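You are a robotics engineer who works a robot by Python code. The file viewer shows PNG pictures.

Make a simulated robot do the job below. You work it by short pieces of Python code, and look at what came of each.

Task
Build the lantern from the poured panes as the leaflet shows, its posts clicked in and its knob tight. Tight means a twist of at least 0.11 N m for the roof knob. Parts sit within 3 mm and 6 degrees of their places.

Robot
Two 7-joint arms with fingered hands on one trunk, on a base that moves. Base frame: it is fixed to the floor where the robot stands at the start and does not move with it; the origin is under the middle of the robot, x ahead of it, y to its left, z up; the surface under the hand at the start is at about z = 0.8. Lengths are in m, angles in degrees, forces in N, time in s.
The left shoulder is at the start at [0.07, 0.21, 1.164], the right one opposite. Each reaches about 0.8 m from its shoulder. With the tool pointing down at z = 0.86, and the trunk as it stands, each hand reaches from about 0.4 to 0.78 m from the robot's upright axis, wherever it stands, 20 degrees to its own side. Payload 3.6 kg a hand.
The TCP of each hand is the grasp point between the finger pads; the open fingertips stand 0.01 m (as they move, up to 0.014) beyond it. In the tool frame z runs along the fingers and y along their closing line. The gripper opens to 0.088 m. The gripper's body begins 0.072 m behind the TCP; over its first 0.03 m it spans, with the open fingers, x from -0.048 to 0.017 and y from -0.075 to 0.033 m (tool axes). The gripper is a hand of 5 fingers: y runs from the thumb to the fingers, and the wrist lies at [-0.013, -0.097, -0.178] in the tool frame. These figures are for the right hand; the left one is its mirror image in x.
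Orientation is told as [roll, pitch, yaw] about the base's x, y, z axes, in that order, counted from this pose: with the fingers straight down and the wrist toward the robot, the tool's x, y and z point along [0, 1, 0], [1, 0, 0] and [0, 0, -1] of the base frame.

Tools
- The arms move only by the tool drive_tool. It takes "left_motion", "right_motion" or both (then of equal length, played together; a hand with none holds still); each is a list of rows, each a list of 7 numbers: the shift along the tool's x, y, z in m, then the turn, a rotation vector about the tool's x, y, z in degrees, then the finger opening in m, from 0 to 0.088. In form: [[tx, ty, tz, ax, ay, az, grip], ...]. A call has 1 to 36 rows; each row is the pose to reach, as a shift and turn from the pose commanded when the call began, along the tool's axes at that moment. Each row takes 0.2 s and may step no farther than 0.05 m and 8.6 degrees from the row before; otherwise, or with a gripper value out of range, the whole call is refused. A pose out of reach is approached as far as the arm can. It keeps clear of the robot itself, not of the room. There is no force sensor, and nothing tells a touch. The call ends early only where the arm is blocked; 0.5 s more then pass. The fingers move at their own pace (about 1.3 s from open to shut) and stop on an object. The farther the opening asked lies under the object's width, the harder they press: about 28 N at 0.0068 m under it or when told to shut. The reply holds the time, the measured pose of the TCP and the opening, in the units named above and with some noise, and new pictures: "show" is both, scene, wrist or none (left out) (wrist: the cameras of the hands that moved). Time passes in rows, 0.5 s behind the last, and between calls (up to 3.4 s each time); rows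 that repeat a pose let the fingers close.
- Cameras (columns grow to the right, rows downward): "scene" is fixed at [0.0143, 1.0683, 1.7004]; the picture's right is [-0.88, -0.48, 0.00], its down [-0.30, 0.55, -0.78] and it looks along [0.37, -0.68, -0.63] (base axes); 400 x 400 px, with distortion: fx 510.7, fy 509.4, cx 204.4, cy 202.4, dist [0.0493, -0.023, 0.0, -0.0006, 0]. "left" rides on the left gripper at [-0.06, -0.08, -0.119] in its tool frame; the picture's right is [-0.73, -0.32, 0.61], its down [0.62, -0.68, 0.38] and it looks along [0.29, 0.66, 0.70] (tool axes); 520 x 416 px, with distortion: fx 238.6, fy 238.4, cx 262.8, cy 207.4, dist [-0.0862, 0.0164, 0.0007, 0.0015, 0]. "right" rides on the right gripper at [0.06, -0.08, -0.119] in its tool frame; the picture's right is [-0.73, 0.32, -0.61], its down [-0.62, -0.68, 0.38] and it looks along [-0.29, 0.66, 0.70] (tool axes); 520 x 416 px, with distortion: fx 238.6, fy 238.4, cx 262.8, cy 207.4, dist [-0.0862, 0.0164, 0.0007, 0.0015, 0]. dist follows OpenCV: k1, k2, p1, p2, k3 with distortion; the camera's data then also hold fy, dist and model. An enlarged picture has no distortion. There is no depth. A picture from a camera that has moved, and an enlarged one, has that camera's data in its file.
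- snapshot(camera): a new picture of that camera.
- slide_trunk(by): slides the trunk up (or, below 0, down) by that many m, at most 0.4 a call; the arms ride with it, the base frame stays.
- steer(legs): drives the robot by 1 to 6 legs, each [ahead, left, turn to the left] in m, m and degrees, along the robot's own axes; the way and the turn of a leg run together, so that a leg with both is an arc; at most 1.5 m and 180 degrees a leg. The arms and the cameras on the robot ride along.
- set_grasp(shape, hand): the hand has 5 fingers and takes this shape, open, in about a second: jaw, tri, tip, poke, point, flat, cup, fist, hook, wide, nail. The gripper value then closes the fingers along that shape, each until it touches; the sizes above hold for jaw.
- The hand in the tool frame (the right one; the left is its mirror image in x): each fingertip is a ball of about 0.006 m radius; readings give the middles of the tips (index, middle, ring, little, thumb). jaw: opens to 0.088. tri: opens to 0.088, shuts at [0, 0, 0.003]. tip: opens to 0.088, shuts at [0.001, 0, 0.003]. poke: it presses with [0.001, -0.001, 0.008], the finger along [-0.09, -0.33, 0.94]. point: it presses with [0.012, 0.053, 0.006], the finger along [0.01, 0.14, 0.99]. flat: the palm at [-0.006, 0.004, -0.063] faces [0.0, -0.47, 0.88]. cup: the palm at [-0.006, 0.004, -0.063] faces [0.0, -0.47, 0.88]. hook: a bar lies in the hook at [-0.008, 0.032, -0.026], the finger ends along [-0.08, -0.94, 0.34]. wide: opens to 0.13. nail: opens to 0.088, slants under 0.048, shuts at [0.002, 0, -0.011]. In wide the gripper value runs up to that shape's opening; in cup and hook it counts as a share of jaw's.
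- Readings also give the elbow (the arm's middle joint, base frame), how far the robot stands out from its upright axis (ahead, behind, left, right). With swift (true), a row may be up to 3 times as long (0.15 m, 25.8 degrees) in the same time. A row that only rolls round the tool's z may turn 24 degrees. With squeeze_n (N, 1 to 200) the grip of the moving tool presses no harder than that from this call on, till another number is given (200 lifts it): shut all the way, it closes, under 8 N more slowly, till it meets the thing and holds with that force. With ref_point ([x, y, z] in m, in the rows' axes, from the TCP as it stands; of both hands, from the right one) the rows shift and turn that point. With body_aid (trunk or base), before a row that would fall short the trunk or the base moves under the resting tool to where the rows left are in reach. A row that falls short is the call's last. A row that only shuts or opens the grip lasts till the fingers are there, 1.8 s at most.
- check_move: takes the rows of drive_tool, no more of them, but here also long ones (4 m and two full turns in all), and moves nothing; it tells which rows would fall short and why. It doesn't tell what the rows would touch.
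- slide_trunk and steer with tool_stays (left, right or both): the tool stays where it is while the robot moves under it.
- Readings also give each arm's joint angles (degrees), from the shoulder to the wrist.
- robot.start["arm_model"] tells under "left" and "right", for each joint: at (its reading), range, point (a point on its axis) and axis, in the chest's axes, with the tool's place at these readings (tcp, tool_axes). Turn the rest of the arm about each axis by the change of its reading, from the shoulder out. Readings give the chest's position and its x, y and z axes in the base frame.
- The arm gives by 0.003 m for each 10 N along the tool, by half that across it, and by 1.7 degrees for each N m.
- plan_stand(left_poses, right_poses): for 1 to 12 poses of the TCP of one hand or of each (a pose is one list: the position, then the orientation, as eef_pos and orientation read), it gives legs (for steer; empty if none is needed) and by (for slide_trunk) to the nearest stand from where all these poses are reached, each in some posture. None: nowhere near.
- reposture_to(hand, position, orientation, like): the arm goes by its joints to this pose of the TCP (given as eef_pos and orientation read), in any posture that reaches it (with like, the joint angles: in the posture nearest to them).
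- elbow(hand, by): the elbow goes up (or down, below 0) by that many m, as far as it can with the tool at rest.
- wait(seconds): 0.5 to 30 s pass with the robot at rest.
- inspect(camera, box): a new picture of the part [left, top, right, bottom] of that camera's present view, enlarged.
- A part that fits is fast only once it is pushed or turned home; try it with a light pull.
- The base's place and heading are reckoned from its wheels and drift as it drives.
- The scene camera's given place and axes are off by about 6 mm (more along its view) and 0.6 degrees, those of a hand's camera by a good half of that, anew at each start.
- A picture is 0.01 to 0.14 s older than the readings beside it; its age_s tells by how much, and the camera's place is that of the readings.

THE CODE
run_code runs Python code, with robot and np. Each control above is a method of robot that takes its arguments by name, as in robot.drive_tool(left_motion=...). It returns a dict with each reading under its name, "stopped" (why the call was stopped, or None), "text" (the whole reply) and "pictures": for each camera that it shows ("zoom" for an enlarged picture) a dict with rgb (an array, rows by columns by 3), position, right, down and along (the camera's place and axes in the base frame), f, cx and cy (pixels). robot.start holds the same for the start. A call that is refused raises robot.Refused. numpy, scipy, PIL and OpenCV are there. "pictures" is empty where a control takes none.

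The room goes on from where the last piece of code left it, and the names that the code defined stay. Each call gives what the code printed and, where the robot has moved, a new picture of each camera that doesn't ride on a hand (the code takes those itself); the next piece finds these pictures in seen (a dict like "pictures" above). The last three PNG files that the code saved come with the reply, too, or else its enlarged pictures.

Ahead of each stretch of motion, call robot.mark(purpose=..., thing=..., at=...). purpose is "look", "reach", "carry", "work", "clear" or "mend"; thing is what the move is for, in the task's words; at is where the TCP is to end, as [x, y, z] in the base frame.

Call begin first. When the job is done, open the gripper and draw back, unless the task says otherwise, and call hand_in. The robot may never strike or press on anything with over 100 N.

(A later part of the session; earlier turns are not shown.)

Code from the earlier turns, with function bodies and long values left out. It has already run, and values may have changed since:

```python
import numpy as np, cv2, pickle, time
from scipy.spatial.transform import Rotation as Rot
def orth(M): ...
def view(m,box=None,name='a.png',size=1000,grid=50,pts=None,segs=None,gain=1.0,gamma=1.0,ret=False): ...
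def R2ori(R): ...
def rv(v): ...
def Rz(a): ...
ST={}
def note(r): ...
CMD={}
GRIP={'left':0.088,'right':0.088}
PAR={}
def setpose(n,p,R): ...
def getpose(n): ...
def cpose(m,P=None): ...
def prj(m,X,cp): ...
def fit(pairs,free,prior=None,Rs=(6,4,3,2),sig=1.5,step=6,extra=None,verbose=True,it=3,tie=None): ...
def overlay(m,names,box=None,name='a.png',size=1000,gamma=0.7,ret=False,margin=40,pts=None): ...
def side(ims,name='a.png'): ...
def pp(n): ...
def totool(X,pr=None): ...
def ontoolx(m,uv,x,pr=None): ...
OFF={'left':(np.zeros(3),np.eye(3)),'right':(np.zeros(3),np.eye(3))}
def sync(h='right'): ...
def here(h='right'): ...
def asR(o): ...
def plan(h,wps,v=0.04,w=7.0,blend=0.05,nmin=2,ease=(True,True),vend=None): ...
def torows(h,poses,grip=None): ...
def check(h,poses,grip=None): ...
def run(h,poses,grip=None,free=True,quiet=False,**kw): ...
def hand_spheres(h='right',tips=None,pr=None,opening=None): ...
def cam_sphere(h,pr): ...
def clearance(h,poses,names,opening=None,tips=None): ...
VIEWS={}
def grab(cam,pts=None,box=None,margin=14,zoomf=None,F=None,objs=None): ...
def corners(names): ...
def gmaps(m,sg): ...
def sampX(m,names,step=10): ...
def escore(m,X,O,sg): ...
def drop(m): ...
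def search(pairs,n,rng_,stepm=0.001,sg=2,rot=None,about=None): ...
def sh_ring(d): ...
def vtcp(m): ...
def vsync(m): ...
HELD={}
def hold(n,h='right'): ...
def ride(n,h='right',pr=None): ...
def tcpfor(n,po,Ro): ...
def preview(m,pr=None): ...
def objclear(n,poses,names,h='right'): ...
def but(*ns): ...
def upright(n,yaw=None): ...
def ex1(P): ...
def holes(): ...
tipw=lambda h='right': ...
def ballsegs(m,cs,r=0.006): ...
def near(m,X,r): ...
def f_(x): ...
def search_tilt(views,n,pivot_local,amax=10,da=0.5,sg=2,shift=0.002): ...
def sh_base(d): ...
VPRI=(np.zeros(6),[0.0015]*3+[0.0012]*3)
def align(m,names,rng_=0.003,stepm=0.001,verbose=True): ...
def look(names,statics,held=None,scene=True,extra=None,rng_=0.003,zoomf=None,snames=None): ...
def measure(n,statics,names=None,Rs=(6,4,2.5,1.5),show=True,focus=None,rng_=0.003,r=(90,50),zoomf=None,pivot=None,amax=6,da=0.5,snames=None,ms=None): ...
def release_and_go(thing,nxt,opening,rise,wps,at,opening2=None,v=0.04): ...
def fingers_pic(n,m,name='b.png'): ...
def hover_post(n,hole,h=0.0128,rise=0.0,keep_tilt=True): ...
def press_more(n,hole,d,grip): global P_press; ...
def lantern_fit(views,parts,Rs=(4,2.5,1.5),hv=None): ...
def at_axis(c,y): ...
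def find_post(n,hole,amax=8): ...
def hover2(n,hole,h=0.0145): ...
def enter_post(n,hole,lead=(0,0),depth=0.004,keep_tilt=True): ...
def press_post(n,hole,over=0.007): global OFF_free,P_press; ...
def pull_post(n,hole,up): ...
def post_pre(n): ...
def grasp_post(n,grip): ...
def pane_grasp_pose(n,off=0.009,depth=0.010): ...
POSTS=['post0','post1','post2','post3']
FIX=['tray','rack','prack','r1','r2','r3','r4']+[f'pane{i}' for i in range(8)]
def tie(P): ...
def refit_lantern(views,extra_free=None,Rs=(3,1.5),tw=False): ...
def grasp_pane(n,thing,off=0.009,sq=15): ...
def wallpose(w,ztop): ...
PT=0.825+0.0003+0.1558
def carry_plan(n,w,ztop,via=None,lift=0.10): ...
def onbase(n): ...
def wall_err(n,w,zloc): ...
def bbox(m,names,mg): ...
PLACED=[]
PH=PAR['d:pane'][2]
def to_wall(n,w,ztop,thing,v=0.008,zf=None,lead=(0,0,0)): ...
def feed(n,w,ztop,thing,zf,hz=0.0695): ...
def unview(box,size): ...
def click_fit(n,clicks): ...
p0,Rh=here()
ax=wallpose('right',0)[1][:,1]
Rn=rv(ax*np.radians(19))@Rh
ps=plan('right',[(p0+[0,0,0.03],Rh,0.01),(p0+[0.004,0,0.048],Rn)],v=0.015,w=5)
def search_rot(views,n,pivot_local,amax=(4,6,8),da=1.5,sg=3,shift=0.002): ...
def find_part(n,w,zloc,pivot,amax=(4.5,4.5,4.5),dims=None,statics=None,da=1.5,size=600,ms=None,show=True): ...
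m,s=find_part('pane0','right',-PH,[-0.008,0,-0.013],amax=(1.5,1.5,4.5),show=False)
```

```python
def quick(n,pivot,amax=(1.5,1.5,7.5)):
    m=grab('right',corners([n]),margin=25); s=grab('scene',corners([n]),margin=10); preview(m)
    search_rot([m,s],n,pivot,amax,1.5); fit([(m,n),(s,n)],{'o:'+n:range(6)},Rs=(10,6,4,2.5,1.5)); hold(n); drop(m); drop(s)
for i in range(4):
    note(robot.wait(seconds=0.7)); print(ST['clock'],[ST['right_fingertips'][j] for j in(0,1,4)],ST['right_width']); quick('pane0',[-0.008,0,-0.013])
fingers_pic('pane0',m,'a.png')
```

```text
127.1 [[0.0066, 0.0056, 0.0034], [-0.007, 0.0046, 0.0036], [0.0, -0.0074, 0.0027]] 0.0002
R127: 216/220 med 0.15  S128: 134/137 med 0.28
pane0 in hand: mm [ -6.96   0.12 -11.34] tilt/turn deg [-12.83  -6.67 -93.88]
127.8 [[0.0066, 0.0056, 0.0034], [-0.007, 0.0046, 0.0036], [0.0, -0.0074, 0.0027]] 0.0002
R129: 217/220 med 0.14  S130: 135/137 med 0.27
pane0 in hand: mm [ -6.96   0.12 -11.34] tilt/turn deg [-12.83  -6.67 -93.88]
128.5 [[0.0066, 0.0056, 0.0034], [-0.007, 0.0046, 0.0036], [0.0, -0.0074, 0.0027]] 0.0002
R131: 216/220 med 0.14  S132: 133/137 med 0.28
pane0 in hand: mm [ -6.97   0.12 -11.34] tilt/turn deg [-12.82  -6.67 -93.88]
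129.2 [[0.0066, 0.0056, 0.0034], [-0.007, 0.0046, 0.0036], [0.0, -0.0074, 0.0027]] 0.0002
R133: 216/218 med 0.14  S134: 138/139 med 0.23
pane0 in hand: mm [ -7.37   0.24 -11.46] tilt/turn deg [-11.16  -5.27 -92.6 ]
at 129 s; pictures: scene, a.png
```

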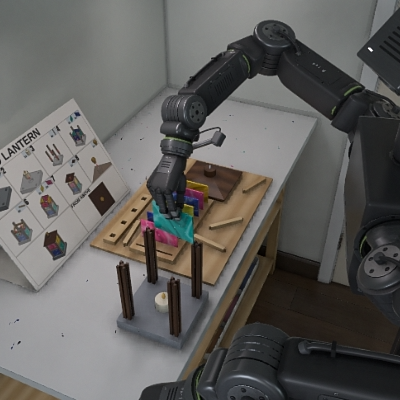

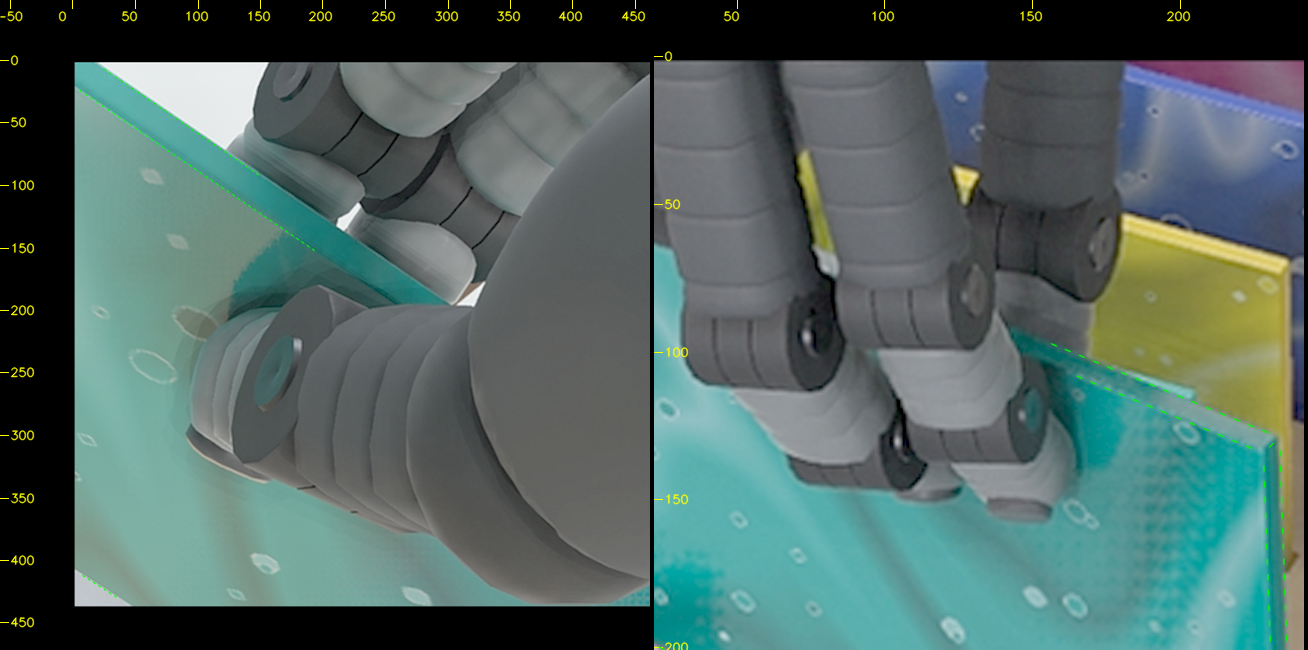

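```python
def hover(n,w,thing,hz,gap=0.0025,zf=None):
    p,Rw=wallpose(w,PT+gap+hz)
    if getpose(n)[1][:,0]@Rw[:,0]<0: Rw=Rw@Rz(180)
    pt,Rt=tcpfor(n,p,Rw); p0,Rh=here(); ang=np.degrees(Rot.from_matrix(Rt@Rh.T).magnitude()); k=int(max(2,np.ceil(ang/4),np.ceil(np.linalg.norm(pt-p0)/0.005)))
    dr=Rot.from_matrix(Rt@Rh.T).as_rotvec(); ps=[]
    for i in range(1,k+1):
        u=i/k; uz=u if pt[2]<p0[2] else min(1,2*u); ul=min(1,u*1.2) if pt[2]<p0[2] else u
        ps.append((np.r_[p0[:2]+(pt-p0)[:2]*ul,p0[2]+(pt-p0)[2]*uz],rv(dr*ul)@Rh))
    c=check('right',ps); assert c.startswith('every'),c
    robot.mark(purpose='carry',thing=thing,at=[float(x) for x in pt-[0,0,PT+gap+hz-zf]])
    run('right',ps,free=False); ride(n)
hover('pane0','right','teal pane',PH,zf=0.825+PH)
m,s=find_part('pane0','right',-PH,[-0.008,0,-0.013],amax=(3,3,7.5))
```

```text
3 rows t=130.2 stopped=None pos [0.4282 0.4023 1.0444] ori [10.5, -4.2, 98.3] w 0.0002 err mm [-0.4 -0.6  1.3] deg [ 0.2   0.23 -0.2 ]
   q [107.7, 36.8, -104.5, 103.4, 128.8, -47.5, -24.4] chest 1.166
R137: 1028/1156 med 0.46
v:R137 [-0.04  0.   -0.03] [-0.25 -0.33 -0.57] sd [0.05 0.07 0.09]
vsync: hand is off its aim by mm [-0.08  0.82 -0.03] deg [ 0.13  0.13 -0.19]
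search (array([-0.002,  0.001,  0.002]), np.float64(-1.5), np.float64(3.0), np.float64(-6.0))
R137: 261/263 med 0.12  S138: 168/173 med 0.26
vsync: hand is off its aim by mm [ 0.03 -0.02  0.06] deg [-0.    0.01  0.01]
pane0 xyz [0.4382 0.4045 1.0533] tilt [-0.36 -0.1 ] yaw 5.00 sd [0.06 0.06 0.07]
pane0 in hand: mm [ -6.39   0.9  -11.47] tilt/turn deg [-11.7   -5.07 -93.37]
ends (along,across,over tops) mm [0.99 0.84 2.73] [ 0.97 -0.82  2.85]  lean out of plane 0.36 deg
at 130 s; pictures: scene, a.png
```

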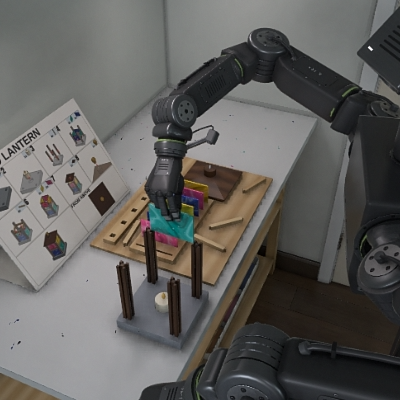

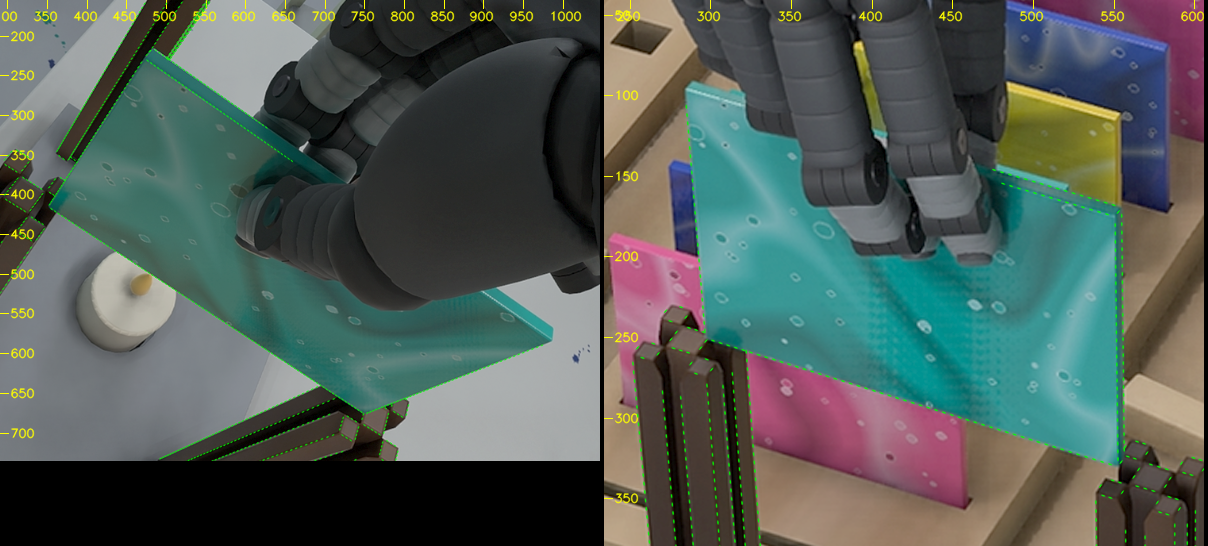

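```python
def dip(n,w,thing,hz,zf,depth=0.007):
    p,Rw=wallpose(w,PT-depth+hz)
    if getpose(n)[1][:,0]@Rw[:,0]<0: Rw=Rw@Rz(180)
    pt,Rt=tcpfor(n,p,Rw); ps=[(pt+[0,0,depth+0.0005],Rt),(pt,Rt)]
    robot.mark(purpose='carry',thing=thing,at=[float(x) for x in pt-[0,0,PT-depth+hz-zf]])
    run('right',ps,free=False); ride(n)
dip('pane0','right','teal pane',PH,0.825+PH)
m,s=find_part('pane0','right',-PH,[-0.008,0,-0.013],amax=(3,6,6))
```

```text
2 rows t=131.2 stopped=None pos [0.4277 0.4001 1.0337] ori [10.6, -4.3, 99.2] w 0.0002 err mm [-2.8 -1.9  0.5] deg [-0.22  0.1  -0.05]
   q [105.9, 37.1, -104.2, 102.9, 128.6, -47.9, -26.6] chest 1.164
R139: 1051/1261 med 0.45
v:R139 [-0.02 -0.01 -0.03] [ 0.13 -0.04 -0.2 ] sd [0.05 0.06 0.08]
vsync: hand is off its aim by mm [-1.67 -0.82  0.3 ] deg [-0.31 -0.07  0.09]
search (array([ 0.002, -0.002,  0.001]), np.float64(3.0), np.float64(-4.5), np.float64(-3.0))
R139: 41/225 med 0.84  S140: 100/172 med 0.28
vsync: hand is off its aim by mm [ 0.01  0.01 -0.01] deg [-0.01  0.    0.  ]
pane0 xyz [0.4338 0.3992 1.0457] tilt [  7.77 -22.52] yaw 23.95 sd [0.16 0.16 0.1 ]
pane0 in hand: mm [  3.67  -1.67 -15.33] tilt/turn deg [-28.89 -22.06 -72.2 ]
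ends (along,across,over tops) mm [ 29.81 -12.35 -18.74] [16.85 16.18 20.9 ]  lean out of plane -5.24 deg
at 131 s; pictures: scene, a.png
```

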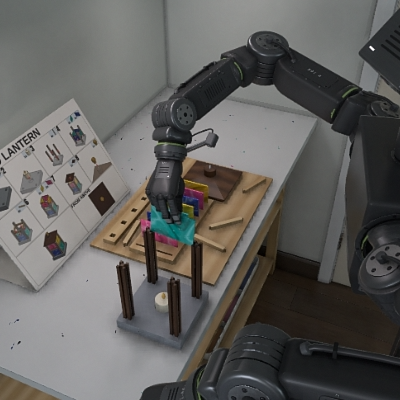

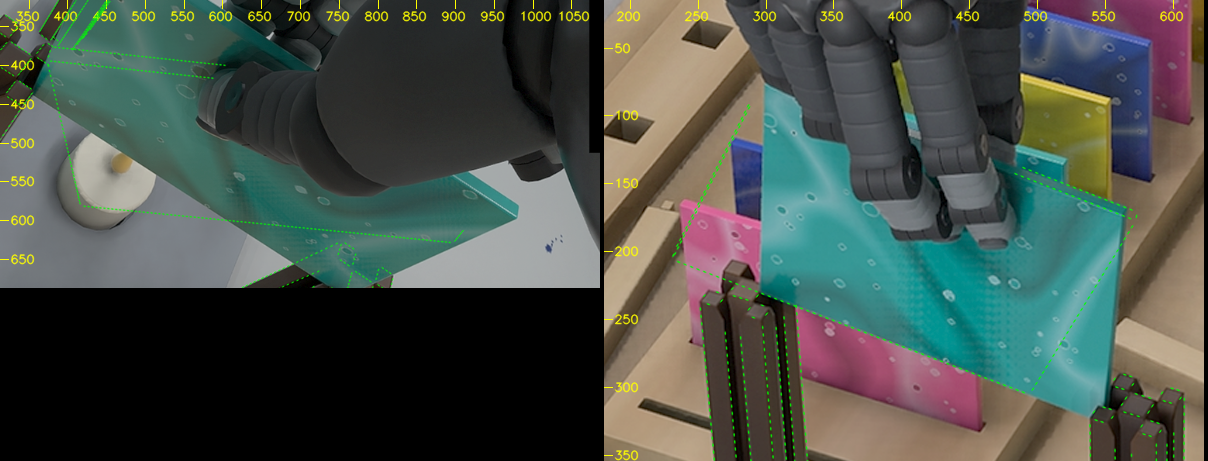

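```python
def refind(n,w,zloc,m,s,start,pivot,amax,da=1.5,shift=0.003):
    setpose(n,*start); print(search_rot([m,s],n,pivot,amax,da,sg=3,shift=shift))
    fit([(m,n),(s,n)],{'o:'+n:range(6)},Rs=(6,4,2.5,1.5)); print(pp(n)); hold(n); wall_err(n,w,zloc)
def ends_pic(n,w,m,s,zloc,name='a.png',r=(70,40)):
    c,Rw=wallpose(w,PT); ims=[]
    for sg in(-1,1):
        X=c+Rw[:,0]*sg*0.051
        ims.append(np.vstack([overlay(m,[n]+POSTS,size=450,ret=True,box=near(m,X,r[0]),gamma=0.6),overlay(s,[n]+POSTS,size=450,ret=True,box=near(s,X,r[1]),gamma=0.6)]))
    side(ims,name)
c,Rw=wallpose('right',PT-0.003+PH)
refind('pane0','right',-PH,m,s,(c,rv(Rw[:,1]*np.radians(-4))@Rw),[-0.008,0,-0.013],(4.5,4.5,7.5))
ends_pic('pane0','right',m,s,-PH)
side([overlay(m,['pane0']+POSTS,size=600,ret=True,box=bbox(m,['pane0'],60)),overlay(s,['pane0']+POSTS,size=600,ret=True,box=bbox(s,['pane0'],50))],'b.png')
```

```text
(array([-0.003, -0.003,  0.   ]), np.float64(1.5), np.float64(-1.5), np.float64(-1.5))
R139: 195/223 med 0.20  S140: 138/140 med 0.29
pane0 xyz [0.4354 0.401  1.0462] tilt [ 1.94 -3.95] yaw 4.57
pane0 in hand: mm [  1.59   1.39 -15.58] tilt/turn deg [-13.55  -9.89 -94.28]
ends (along,across,over tops) mm [ 2.85  0.36 -7.61] [ 2.57 -2.13 -0.59]  lean out of plane -1.52 deg
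at 131 s; pictures: a.png, b.png
```

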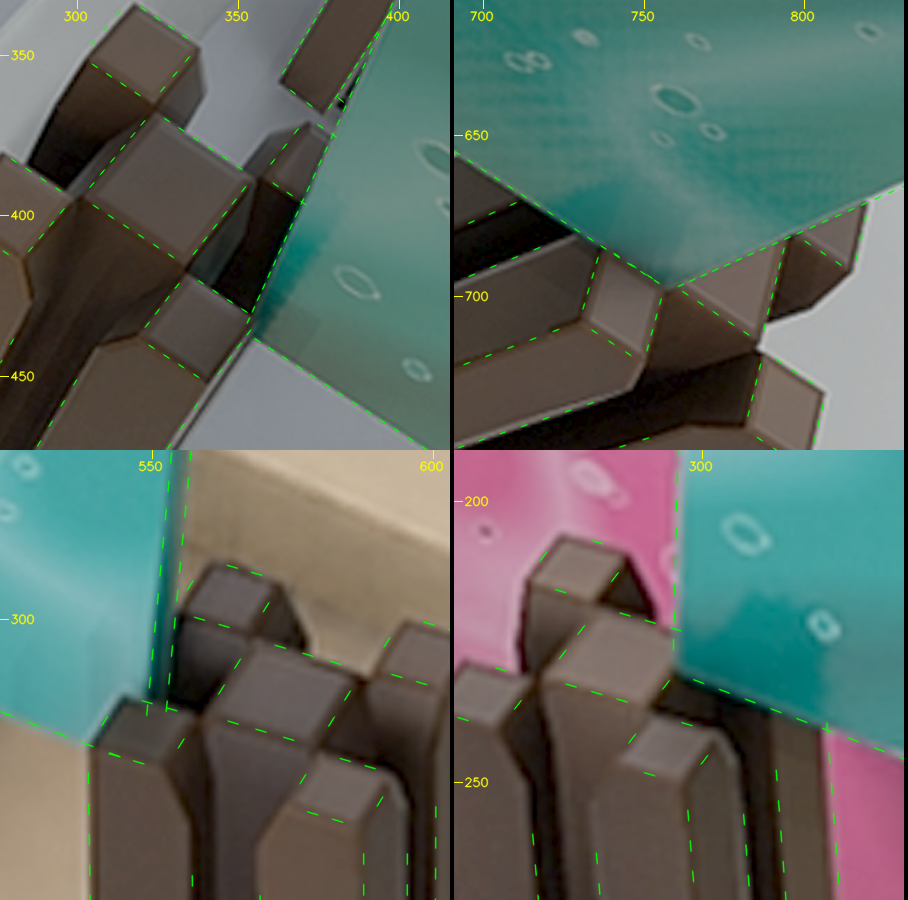

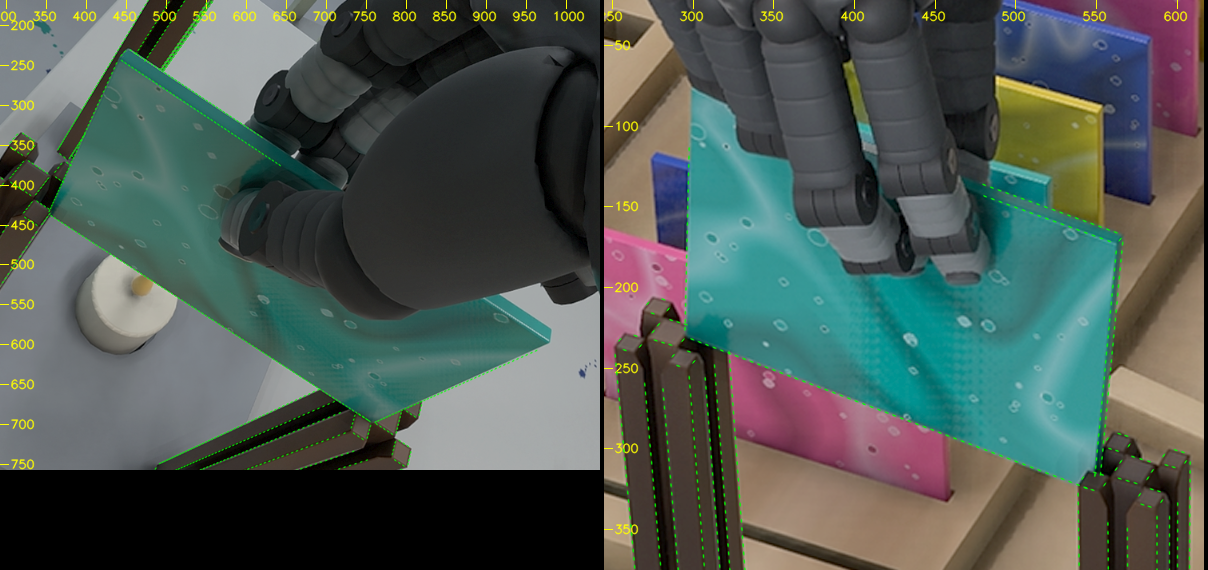

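```python
for nm,M in (('CMD',CMD['right'][1]),('OFF',OFF['right'][1]),('here',here()[1]),('HELD',HELD['pane0'][1])): print(nm,np.linalg.svd(M)[1])
lib8=r'''
def here(h='right'): return CMD[h][0]+OFF[h][0],orth(OFF[h][1]@CMD[h][1])
def vsync(m):
    h=m['cam']; p,R=vtcp(m); old=here(h); CMD[h]=(CMD[h][0],orth(CMD[h][1])); OFF[h]=(p-CMD[h][0],orth(R@CMD[h][1].T))
    print('vsync: hand is off its aim by mm',np.round((p-old[0])*1000,2),'deg',np.round(np.degrees(Rot.from_matrix(R@old[1].T).as_rotvec()),2))
'''
exec(lib8)
print('OFF',OFF['right'][0]*1000,np.degrees(Rot.from_matrix(orth(OFF['right'][1])).as_rotvec()))
CMD['right']=vtcp(m); OFF['right']=(np.zeros(3),np.eye(3)); hold('pane0')
```

```text
CMD [1.3353 1.2626 0.8549]
OFF [1.3353 1.2626 0.8549]
here [1.7831 1.5941 0.7309]
HELD [1.7831 1.5941 0.7309]
OFF [-1.0982 -0.8854 -0.3298] [-0.2302 -0.1321 -0.0002]
pane0 in hand: mm [ -3.99  -0.24 -13.73] tilt/turn deg [-13.55  -9.89 -94.28]
at 131 s; pictures: none, as the robot has not moved
```

```python
p0,Rh=here(); c,Rw=wallpose('right',PT)
po,Ro=getpose('pane0'); bot=po+Ro@[0,0,-PH]
Rn=rv(Rw[:,1]*np.radians(-3.2))@Rw; botn=c+[0,0,-0.001]; pt,Rt=tcpfor('pane0',botn-Rn@[0,0,-PH],Rn)
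print((pt-p0)*1000,np.degrees(Rot.from_matrix(Rt@Rh.T).as_rotvec()))
robot.mark(purpose='mend',thing='teal pane',at=[float(x) for x in pt])
run('right',[(p0+[0,0,0.003],Rh),(pt,Rt)],free=False); ride('pane0')
m,s=find_part('pane0','right',-PH,[-0.008,0,-0.013],amax=(3,4.5,4.5),show=False); ends_pic('pane0','right',m,s,-PH)
```

```text
[-2.0235  2.0183  3.289 ] [-1.6951  0.7358  1.3442]
2 rows t=132.0 stopped=None pos [0.4274 0.4019 1.0365] ori [11.3, -2.9, 100.7] w 0.0003 err mm [ 0.6 -1.3 -0.3] deg [ 0.28 -0.11  0.07]
   q [105.9, 35.6, -103.6, 101.1, 129.6, -50.6, -27.3] chest 1.165
R141: 965/1036 med 0.40
v:R141 [-0.03  0.05 -0.03] [ 1.06 -0.42 -1.24] sd [0.05 0.06 0.09]
vsync: hand is off its aim by mm [ 2.58  0.14 -0.9 ] deg [ 0.21 -0.24  0.17]
search (array([0.001, 0.   , 0.   ]), np.float64(0.0), np.float64(0.0), np.float64(0.0))
R141: 265/269 med 0.31  S142: 163/169 med 0.26
vsync: hand is off its aim by mm [ 0.   -0.06  0.12] deg [ 0.01  0.01 -0.  ]
pane0 xyz [0.4366 0.4039 1.0482] tilt [ 0.29 -3.31] yaw 5.68 sd [0.07 0.06 0.07]
pane0 in hand: mm [ -4.7   -0.17 -13.35] tilt/turn deg [-13.61  -9.64 -94.76]
ends (along,across,over tops) mm [ 3.35  0.11 -5.1 ] [ 3.19 -0.38  0.6 ]  lean out of plane 0.06 deg
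at 132 s; pictures: scene, a.png
```

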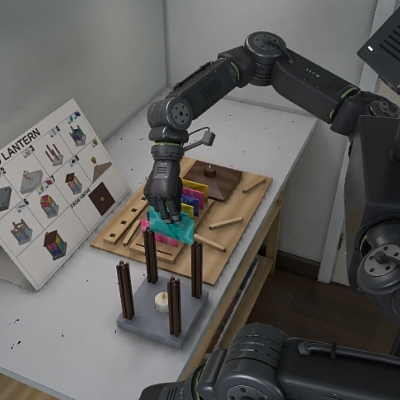

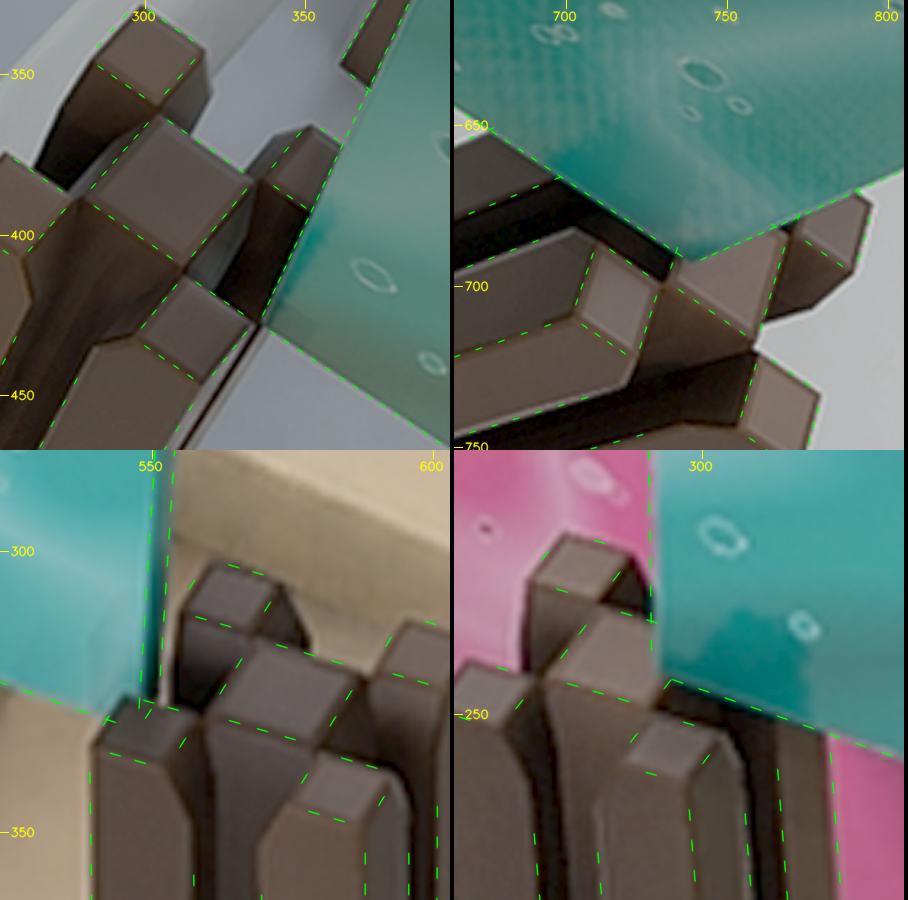

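```python
p0,Rh=here(); d=-Rw[:,0]*0.0033+[0,0,0.0005]
run('right',[(p0+d*0.6,Rh),(p0+d,Rh)],free=False); ride('pane0')
m,s=find_part('pane0','right',-PH,[-0.008,0,-0.013],amax=(3,3,4.5),show=False); ends_pic('pane0','right',m,s,-PH)
```

```text
2 rows t=132.7 stopped=None pos [0.4249 0.4024 1.0377] ori [11.2, -2.9, 100.8] w 0.0006 err mm [-1.2 -0.5  1.2] deg [0.08 0.02 0.01]
   q [106.2, 35.6, -103.7, 101.9, 129.3, -50.2, -26.5] chest 1.165
R143: 978/1055 med 0.43
v:R143 [-0.03 -0.08  0.04] [ 1.17  0.42 -1.56] sd [0.05 0.06 0.08]
vsync: hand is off its aim by mm [-0.2   0.71  0.1 ] deg [ 0.04 -0.01 -0.04]
search (array([0.   , 0.   , 0.001]), np.float64(0.0), np.float64(-1.5), np.float64(1.5))
R143: 259/263 med 0.22  S144: 164/171 med 0.28
vsync: hand is off its aim by mm [-0.01 -0.06  0.08] deg [ 0.02 -0.    0.  ]
pane0 xyz [0.4334 0.4045 1.0489] tilt [ 0.72 -3.77] yaw 6.98 sd [0.07 0.06 0.07]
pane0 in hand: mm [ -5.08   0.14 -13.39] tilt/turn deg [-13.84 -10.07 -93.35]
ends (along,across,over tops) mm [ 0.91  0.44 -4.84] [0.67 2.18 1.74]  lean out of plane -0.32 deg
at 133 s; pictures: scene, a.png
```

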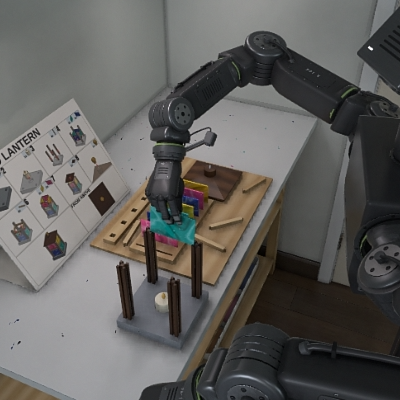

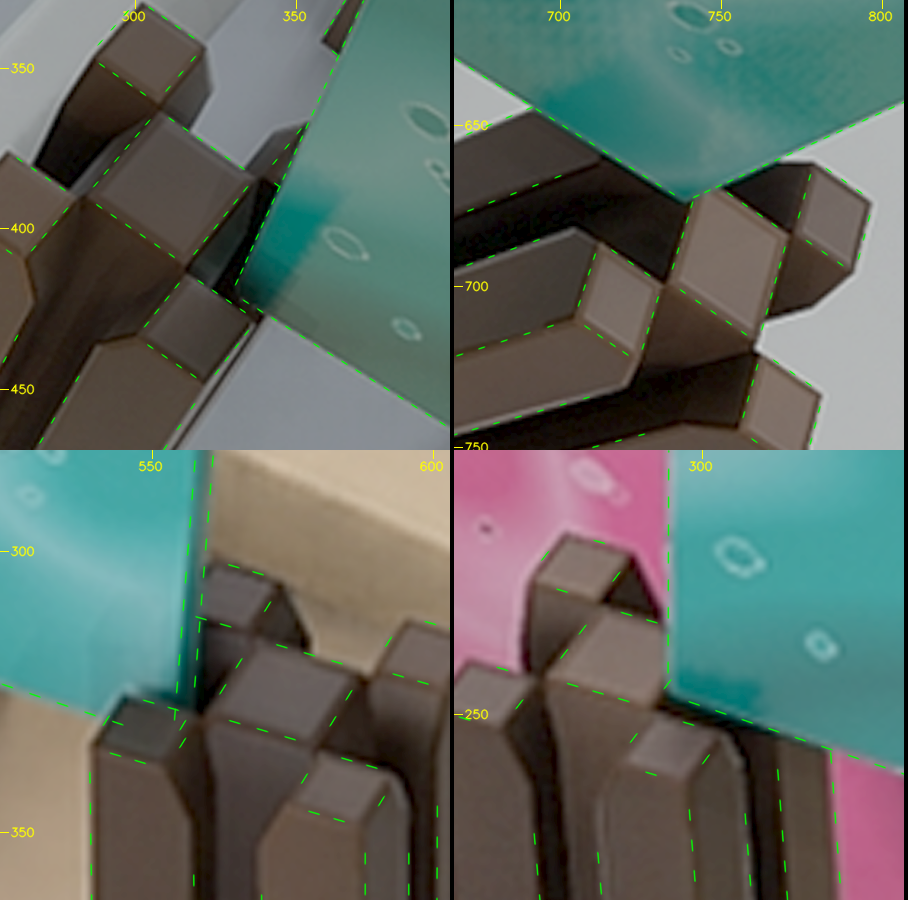

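```python
def pane_at(n,w,depth,tilt=0,along=0,across=0,hz=None):
    c,Rw=wallpose(w,PT)
    Rn=rv(Rw[:,1]*np.radians(tilt))@Rw
    if getpose(n)[1][:,0]@Rw[:,0]<0: Rn=Rn@Rz(180)
    return tcpfor(n,c+[0,0,-depth]+Rw[:,0]*along+Rw[:,1]*across-Rn@[0,0,-(hz or PH)],Rn)
ps=[pane_at('pane0','right',0.0018,-3.7),pane_at('pane0','right',0.004,-2),pane_at('pane0','right',0.007,-0.5),pane_at('pane0','right',0.011,0)]
robot.mark(purpose='carry',thing='teal pane',at=[float(x) for x in ps[-1][0]-[0,0,0.145]])
run('right',ps,free=False); ride('pane0')
m,s=find_part('pane0','right',-PH,[-0.008,0,-0.013],amax=(3,6,4.5),show=False); ends_pic('pane0','right',m,s,-PH)
```

```text
4 rows t=133.8 stopped=None pos [0.4276 0.401  1.0292] ori [15.5, -3.0, 99.6] w 0.0005 err mm [-1.4 -2.   1.3] deg [0.05 0.51 0.08]
   q [103.5, 35.2, -102.9, 99.1, 131.7, -52.0, -27.3] chest 1.165
R145: 1120/1164 med 0.35
v:R145 [-0.04 -0.04  0.03] [-0.88 -0.22 -0.44] sd [0.05 0.06 0.08]
vsync: hand is off its aim by mm [-0.44 -0.03 -0.04] deg [-0.07  0.33  0.06]
search (array([0., 0., 0.]), np.float64(0.0), np.float64(0.0), np.float64(0.0))
R145: 244/248 med 0.18  S146: 153/156 med 0.21
vsync: hand is off its aim by mm [-0.02 -0.03  0.04] deg [ 0.01 -0.01 -0.01]
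pane0 xyz [0.437  0.404  1.0394] tilt [0.12 0.28] yaw 6.42 sd [0.07 0.06 0.07]
pane0 in hand: mm [ -5.18   0.16 -13.35] tilt/turn deg [-13.78 -10.21 -92.92]
ends (along,across,over tops) mm [ -0.64  -0.18 -10.89] [ -0.64   0.6  -11.34]  lean out of plane -0.14 deg
at 134 s; pictures: scene, a.png
```

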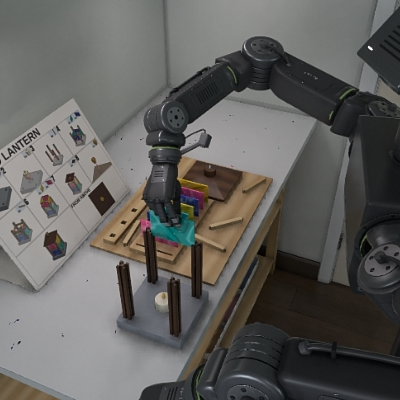

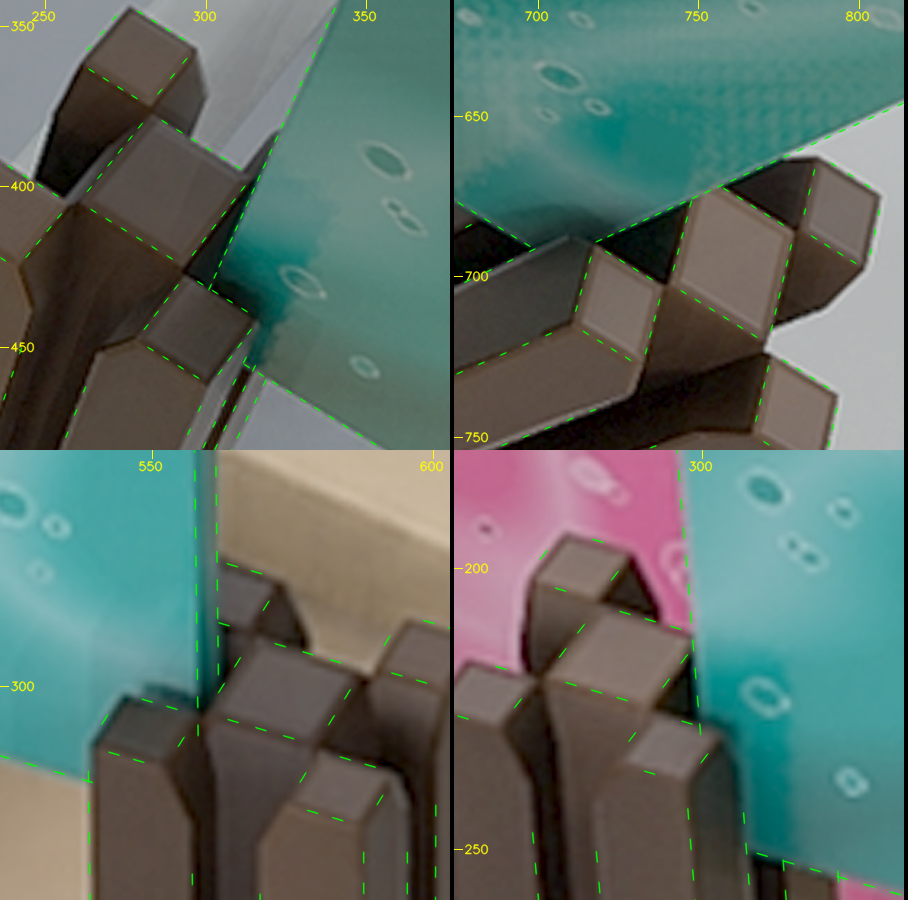

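```python
pt,Rt=pane_at('pane0','right',0.06); c,Rw=wallpose('right',PT)
lean=np.degrees(np.arcsin(-Rt[:,2]@Rw[:,0])); print('lean',lean)
tipc=np.array([0.001,0,0.003]); Rs_=rv(Rw[:,1]*np.radians(-lean+1))@Rt; ptip=pt+Rt@tipc
pe=ptip-Rs_@tipc
ps=plan('right',[(pt,Rt,0.01),(pe-[0,0,0.03],Rs_,0.01),(pe-[0,0,0.090],Rs_)],v=0.016,w=4)
print(R2ori(Rs_),len(ps),check('right',ps)[:30]); print(clearance('right',ps,but('pane0')))
robot.mark(purpose='carry',thing='teal pane',at=[float(x) for x in pe-[0,0,0.096]])
run('right',ps,free=False)
setpose('pane0',c+[0,0,-0.15+PH],Rw); hold('pane0')
m,s=find_part('pane0','right',-PH,[0,0,-0.035],amax=(0,4.5,0))
```

```text
lean 15.20894489377387
[ 0.8895 -1.8308 99.6988] 15 every row is in reach
right fi
post2 2.2mm@row14/s90, post3 18.3mm@row14/s72, candle 43.2mm@row14/s42, base 54.3mm@row14/s29, post0 72.3mm@row14/s87
15 rows t=137.1 stopped=None pos [0.4282 0.4029 0.8908] ori [0.9, -1.9, 99.5] w 0.0001 err mm [-0.  -0.1  1.4] deg [ 0.07  0.02 -0.2 ]
   q [99.5, 31.9, -120.4, 106.6, 105.5, -25.8, -20.0] chest 1.165
pane0 in hand: mm [ -8.99  -0.16 -11.34] tilt/turn deg [ -2.18   0.68 -93.74]
R147: 1711/1868 med 0.39
v:R147 [-0.01  0.01  0.11] [-0.26  1.47  0.02] sd [0.01 0.02 0.02]
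vsync: hand is off its aim by mm [-0.14  0.54  0.55] deg [ 0.03 -0.18 -0.06]
search (array([0.002, 0.   , 0.   ]), np.float64(0.0), np.float64(0.0), np.float64(0.0))
R147: 151/152 med 0.17  S148: 50/51 med 0.16
vsync: hand is off its aim by mm [-0.   -0.01  0.01] deg [-0.   -0.    0.01]
pane0 xyz [0.4371 0.4044 0.9011] tilt [ 0.03 -0.33] yaw 5.96 sd [49.73  5.19  0.31]
pane0 in hand: mm [ -8.9   -0.27 -11.24] tilt/turn deg [ -2.31   0.57 -93.68]
ends (along,across,over tops) mm [   0.19    0.42 -149.79] [   0.19    0.42 -149.21]  lean out of plane 0.00 deg
at 137 s; pictures: scene, a.png
```

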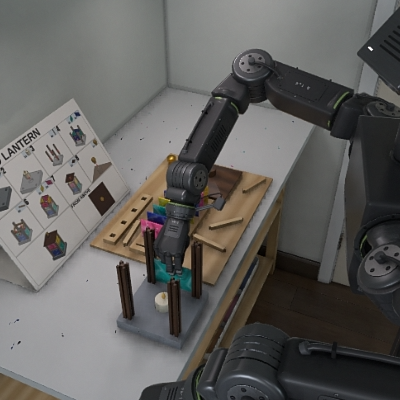

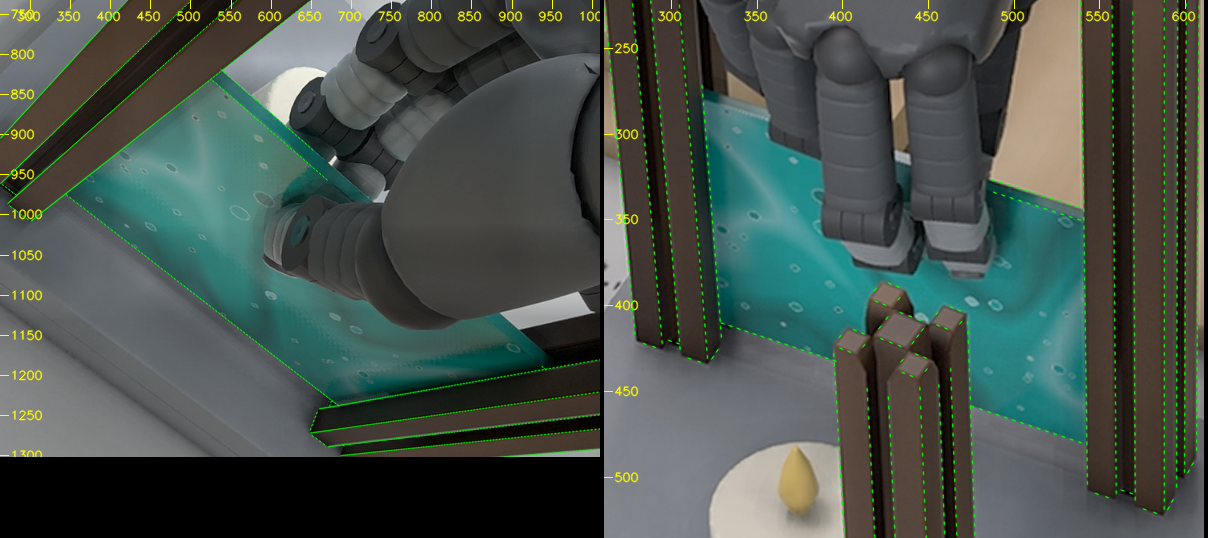

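```python
def seat_and_leave(n,w,thing,zf,opening=0.014,over=0.0006,exit_z=1.0):
    p0,Rh=here(); d=getpose(n)[0][2]-zf+over
    robot.mark(purpose='carry',thing=thing,at=[float(x) for x in p0-[0,0,d]])
    run('right',plan('right',[(p0-[0,0,d],Rh)],v=0.006),free=False,quiet=True)
    p1=p0-[0,0,d-over]
    ps=[(p1,Rh)]; CMDs=CMD['right']
    robot.mark(purpose='clear',thing=thing,at=[float(p1[0]),float(p1[1]),exit_z])
    ps+=plan('right',[(np.r_[p1[:2],exit_z],Rh)],v=0.03)
    run('right',ps,opening,free=False)
    c,Rw=wallpose(w,zf); setpose(n,c,Rw); PLACED.append(n)
seat_and_leave('pane0','right','teal pane',0.825+PH)
g,Rg=pane_grasp_pose('pane3',0.011); pre=g+[0,0,0.028]; p0=here()[0]
ps=plan('right',[(p0+[0.045,-0.075,0.005],None,0.05),(pre+[0,0,0.05],Rg,0.04),(pre,Rg)])
print(len(ps),check('right',ps+[(g,Rg)])[:30]); print(clearance('right',ps,but(),0.014)); print(clearance('right',[(g,Rg)],but(),0.014))
```

```text
9 rows t=141.6 stopped=None pos [0.4284 0.4026 0.9999] ori [0.8, -1.9, 99.5] w 0.0115 err mm [ 0.3 -0.9 -0.1] deg [ 0.06  0.11 -0.15]
   q [110.0, 35.7, -112.4, 109.8, 115.5, -37.7, -19.7] chest 1.165
11 every row is in reach
right fi
pane3 10.7mm@row10/s42, pane2 15.6mm@row10/s42, pane4 16.0mm@row10/s16, post3 31.0mm@row0/s29, post2 35.1mm@row2/s42
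pane2 0.1mm@row0/s38, pane3 3.6mm@row0/s12, pane4 9.5mm@row0/s12, pane1 27.4mm@row0/s35, rack 35.1mm@row0/s42
at 142 s; pictures: scene
```

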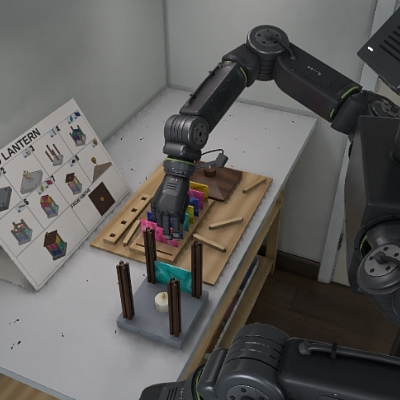

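```python
z1=grab('right',tipw()[[0,1,4]],margin=45,zoomf=6); preview(z1); z2=grab('scene',np.r_[tipw()[[0,1,4]],[here()[0]+[0,0,0.06]]],margin=15)
cand=[v for v in VIEWS.values() if v['cam']=='scene' and abs(v['t']-93.4)<0.05]; z3=cand[-1]; print([v['id'] for v in cand])
side([view(z1,size=600,gamma=0.5,ret=True),view(z2,size=600,gamma=0.5,ret=True),view(z3,size=600,gamma=0.5,ret=True)])
print(ST['right_fingertips'],z1['rgb'].shape,z2['rgb'].shape,z3['rgb'].shape)
for nm,uv,x in [('ix DIP',(85.5,105),0.013),('ix PIP',(72,58),0.014),('th IP',(175,106),0.009)]: print(nm,ontoolx(z3,uv,x,z3['hand']['right']))
```

```text
['S90', 'S92']
[[0.0067, 0.0129, 0.0031], [-0.0069, 0.0126, 0.0046], [-0.0209, -0.006, -0.0461], [-0.0311, -0.0075, -0.0523], [0.0001, -0.0134, 0.003]] (778, 674, 3) (396, 396, 3) (396, 396, 3)
ix DIP [ 0.013   0.0193 -0.0051]
ix PIP [ 0.014   0.0253 -0.0263]
th IP [ 0.009  -0.0228 -0.0145]
at 142 s; pictures: a.png
```

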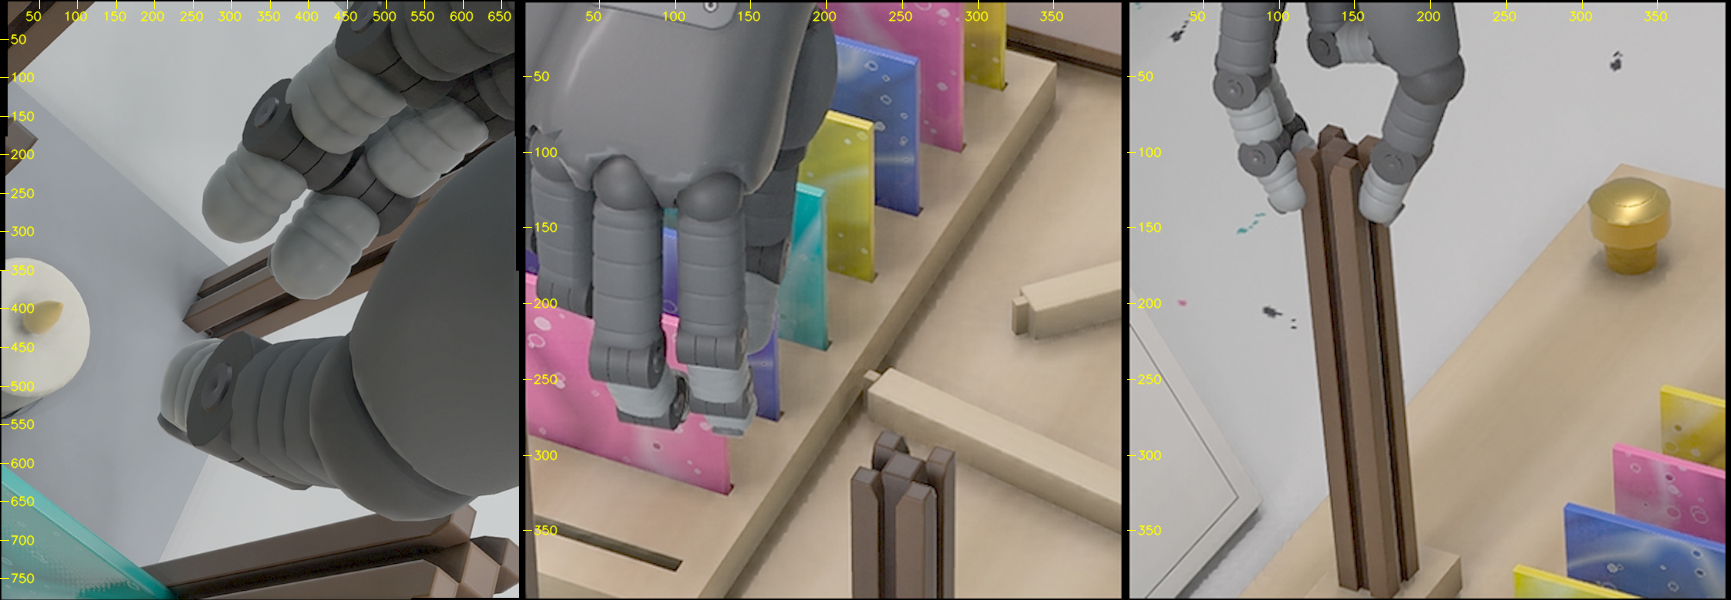

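```python
def pane_grasp_pose(n,off=0.011,depth=0.008):
    p,R=getpose(n); Rg=asR(np.degrees(PAR['o:'+n][5])+90); return p-[0,0,depth]+Rg[:,0]*off-Rg@np.array([0,0.0009,0.0005]),Rg
def reach_pane(n,thing,via=None):
    g,Rg=pane_grasp_pose(n); pre=g+[0,0,0.024]; p0=here()[0]
    ps=plan('right',(via or [(p0+[0.045,-0.075,0.005],None,0.05)])+[(pre+[0,0,0.05],Rg,0.04),(pre,Rg)])
    c=check('right',ps+[(g,Rg)]); assert c.startswith('every'),c
    print(clearance('right',ps,but(),0.009))
    robot.mark(purpose='reach',thing=thing,at=[float(x) for x in g])
    run('right',ps,0.009,free=False); print(ST['right_fingertips'])
    m=grab('right',corners([n,'rack'])); s=grab('scene',corners(['base']+POSTS))
    align(m,FIX+['base']+POSTS); vsync(m)
    refit_lantern([s]); 
    for k in PLACED: pass
    overlay(m,but(),size=700,box=bbox(m,[n],150),pts=prj(m,tipw(),cpose(m))); drop(m); drop(s); return m,s
m,s=reach_pane('pane2','blue pane')
```

```text
pane2 7.4mm@row10/s42, pane3 16.2mm@row10/s16, pane1 16.9mm@row10/s41, post3 30.9mm@row0/s29, post2 35.2mm@row2/s42
11 rows t=144.2 stopped=None pos [0.5433 0.2547 0.8939] ori [0.3, -0.3, 95.7] w 0.0082 err mm [-1.   0.4 -0.6] deg [0.27 0.33 0.11]
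   q [94.6, 52.8, -113.0, 93.7, 123.8, -44.2, -55.6] chest 1.162
[[0.0066, 0.0101, 0.0028], [-0.0067, 0.0102, 0.0033], [-0.0209, -0.006, -0.0461], [-0.0311, -0.0075, -0.0523], [0.0006, -0.0117, 0.003]]
R151: 742/801 med 0.28
v:R151 [0.05 0.03 0.01] [-0.2   0.97  0.38] sd [0.04 0.04 0.08]
vsync: hand is off its aim by mm [ 0.61 -0.3  -1.29] deg [0.35 0.22 0.16]
S152: 1663/1777 med 0.33
base xyz [0.4317 0.4586 0.825 ] tilt [0. 0.] yaw 5.97 [ 0.2643 -3.8386  0.2297  0.407 ]
at 144 s; pictures: scene, a.png
```

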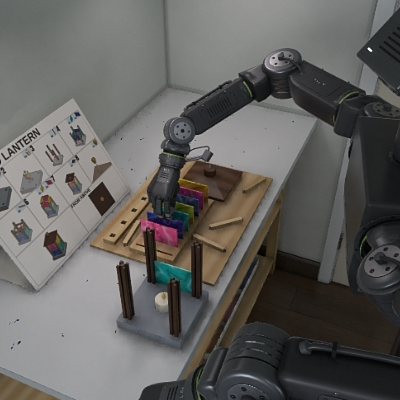

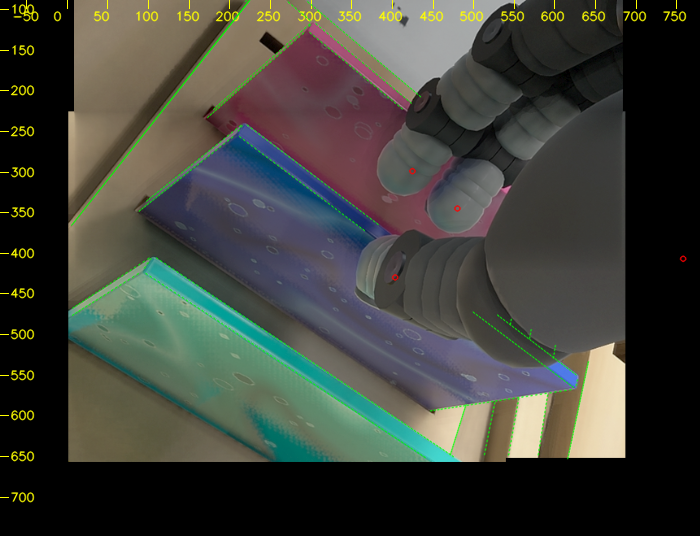

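```python
def refit_rack(m):
    s=grab('scene',corners(['rack'])+[0,0,0.03],margin=15); ns=[n for n in FIX if n.startswith('pane')]
    fit([(v,n) for v in(m,s) for n in ns],{'o:'+n:[0,1,3,5] for n in ns},Rs=(9,5,3,2),it=2,verbose=False)
    print('; '.join('%s y %.4f tilt %.1f'%(n,PAR['o:'+n][1],np.degrees(PAR['o:'+n][3])) for n in ns)); drop(s); drop(m)
refit_rack(m)
def grasp_pane(n,thing,sq=8):
    g,Rg=pane_grasp_pose(n); robot.mark(purpose='reach',thing=thing,at=[float(v) for v in g])
    ps=plan('right',[(g+[0,0,0.016],Rg,0.004),(g,Rg)],v=0.012)
    run('right',ps+[ps[-1]],[GRIP['right']]*len(ps)+[0.0],free=False,squeeze_n=sq); print(ST['right_fingertips'])
    FIX.remove(n)
    m,s=look([n,'rack'],FIX+['base']+POSTS,extra=tipw()[[0,1,4]],snames=[n])
    print(search_tilt([m,s],n,[0,0,-0.062],4,0.5,sg=1,shift=0.001))
    fit([(m,n),(s,n)],{'o:'+n:range(6)},Rs=(6,4,2)); print(pp(n)); hold(n)
    side([overlay(m,[n],size=500,ret=True,margin=100),overlay(s,[n],size=500,ret=True,margin=60)]); drop(m); drop(s)
grasp_pane('pane2','blue pane')
def carry_plan(n,w,ztop,via=None,lift=0.10,zf=None):
    p0,Rh=here(); p,Rw=wallpose(w,ztop); pt,Rt=tcpfor(n,p,Rw)
    wps=[(p0+[0,0,lift],Rh,0.04)]+(via or [(np.r_[0.75*p0[:2]+0.25*pt[:2],pt[2]+0.012],None,0.05)])+[(pt+[0,0,0.012],Rt,0.012),(pt,Rt)]
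    ps=plan('right',wps); fin=[(pt-[0,0,d],Rt) for d in np.linspace(0.02,ztop-zf,6)]
    print(len(ps),R2ori(Rt),check('right',ps+fin)[:250].split('\n')[0]); print('hand:',clearance('right',ps,but(n))); print('down:',clearance('right',fin,but(n))); print('part:',objclear(n,ps[2:],but()))
    return ps,pt
ps,pt=carry_plan('pane2','far',PT+0.010+PH,zf=0.825+PH)
```

```text
pane1 y 0.2881 tilt 0.1; pane2 y 0.2563 tilt -0.1; pane3 y 0.2244 tilt -0.1; pane4 y 0.1926 tilt -0.1; pane5 y 0.1608 tilt -0.5; pane6 y 0.1290 tilt 0.1; pane7 y 0.0972 tilt -0.2
7 rows t=146.5 stopped=None pos [0.5438 0.2535 0.8702] ori [0.0, 0.2, 95.6] w 0.0000 err mm [-0.4 -0.9 -0.3] deg [-0.2  -0.02 -0.14]
   q [91.7, 52.0, -113.0, 92.7, 122.6, -42.2, -56.4] chest 1.162
[[0.0069, 0.0059, 0.0026], [-0.0076, 0.0059, 0.0024], [-0.021, -0.0059, -0.0495], [-0.031, -0.0069, -0.0542], [-0.0005, -0.0048, 0.0036]]
R154: 548/626 med 0.28
v:R154 [-0.05 -0.06  0.09] [-0.04  0.56  0.03] sd [0.03 0.06 0.1 ]
vsync: hand is off its aim by mm [-0.42  0.07 -0.16] deg [-0.12 -0.03  0.01]
(array([ 0.   , -0.001,  0.001]), np.float64(-0.5), np.float64(0.0))
R154: 144/147 med 0.27  S155: 68/71 med 0.21
pane2 xyz [0.5553 0.2562 0.878 ] tilt [0.22 0.07] yaw 5.00
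pane2 in hand: mm [-11.59   0.63  -7.76] tilt/turn deg [  0.33  -0.22 -90.74]
20 [-0.0704  0.3527  6.7099] every row is in reach
hand: pane1 9.9mm@row0/s38, pane3 17.1mm@row0/s14, rack 44.5mm@row0/s16, pane4 47.9mm@row0/s10, tray 58.5mm@row0/s16
down: post2 6.6mm@row5/s90, post0 13.5mm@row5/s72, post1 21.6mm@row5/s99, post3 30.5mm@row5/s96, pane0 34.1mm@row5/s64
part: post0 10.2mm@row17, post2 10.2mm@row17, pane1 28.2mm@row0, pane3 28.6mm@row0, rack 40.0mm@row0
at 147 s; pictures: scene, a.png
```

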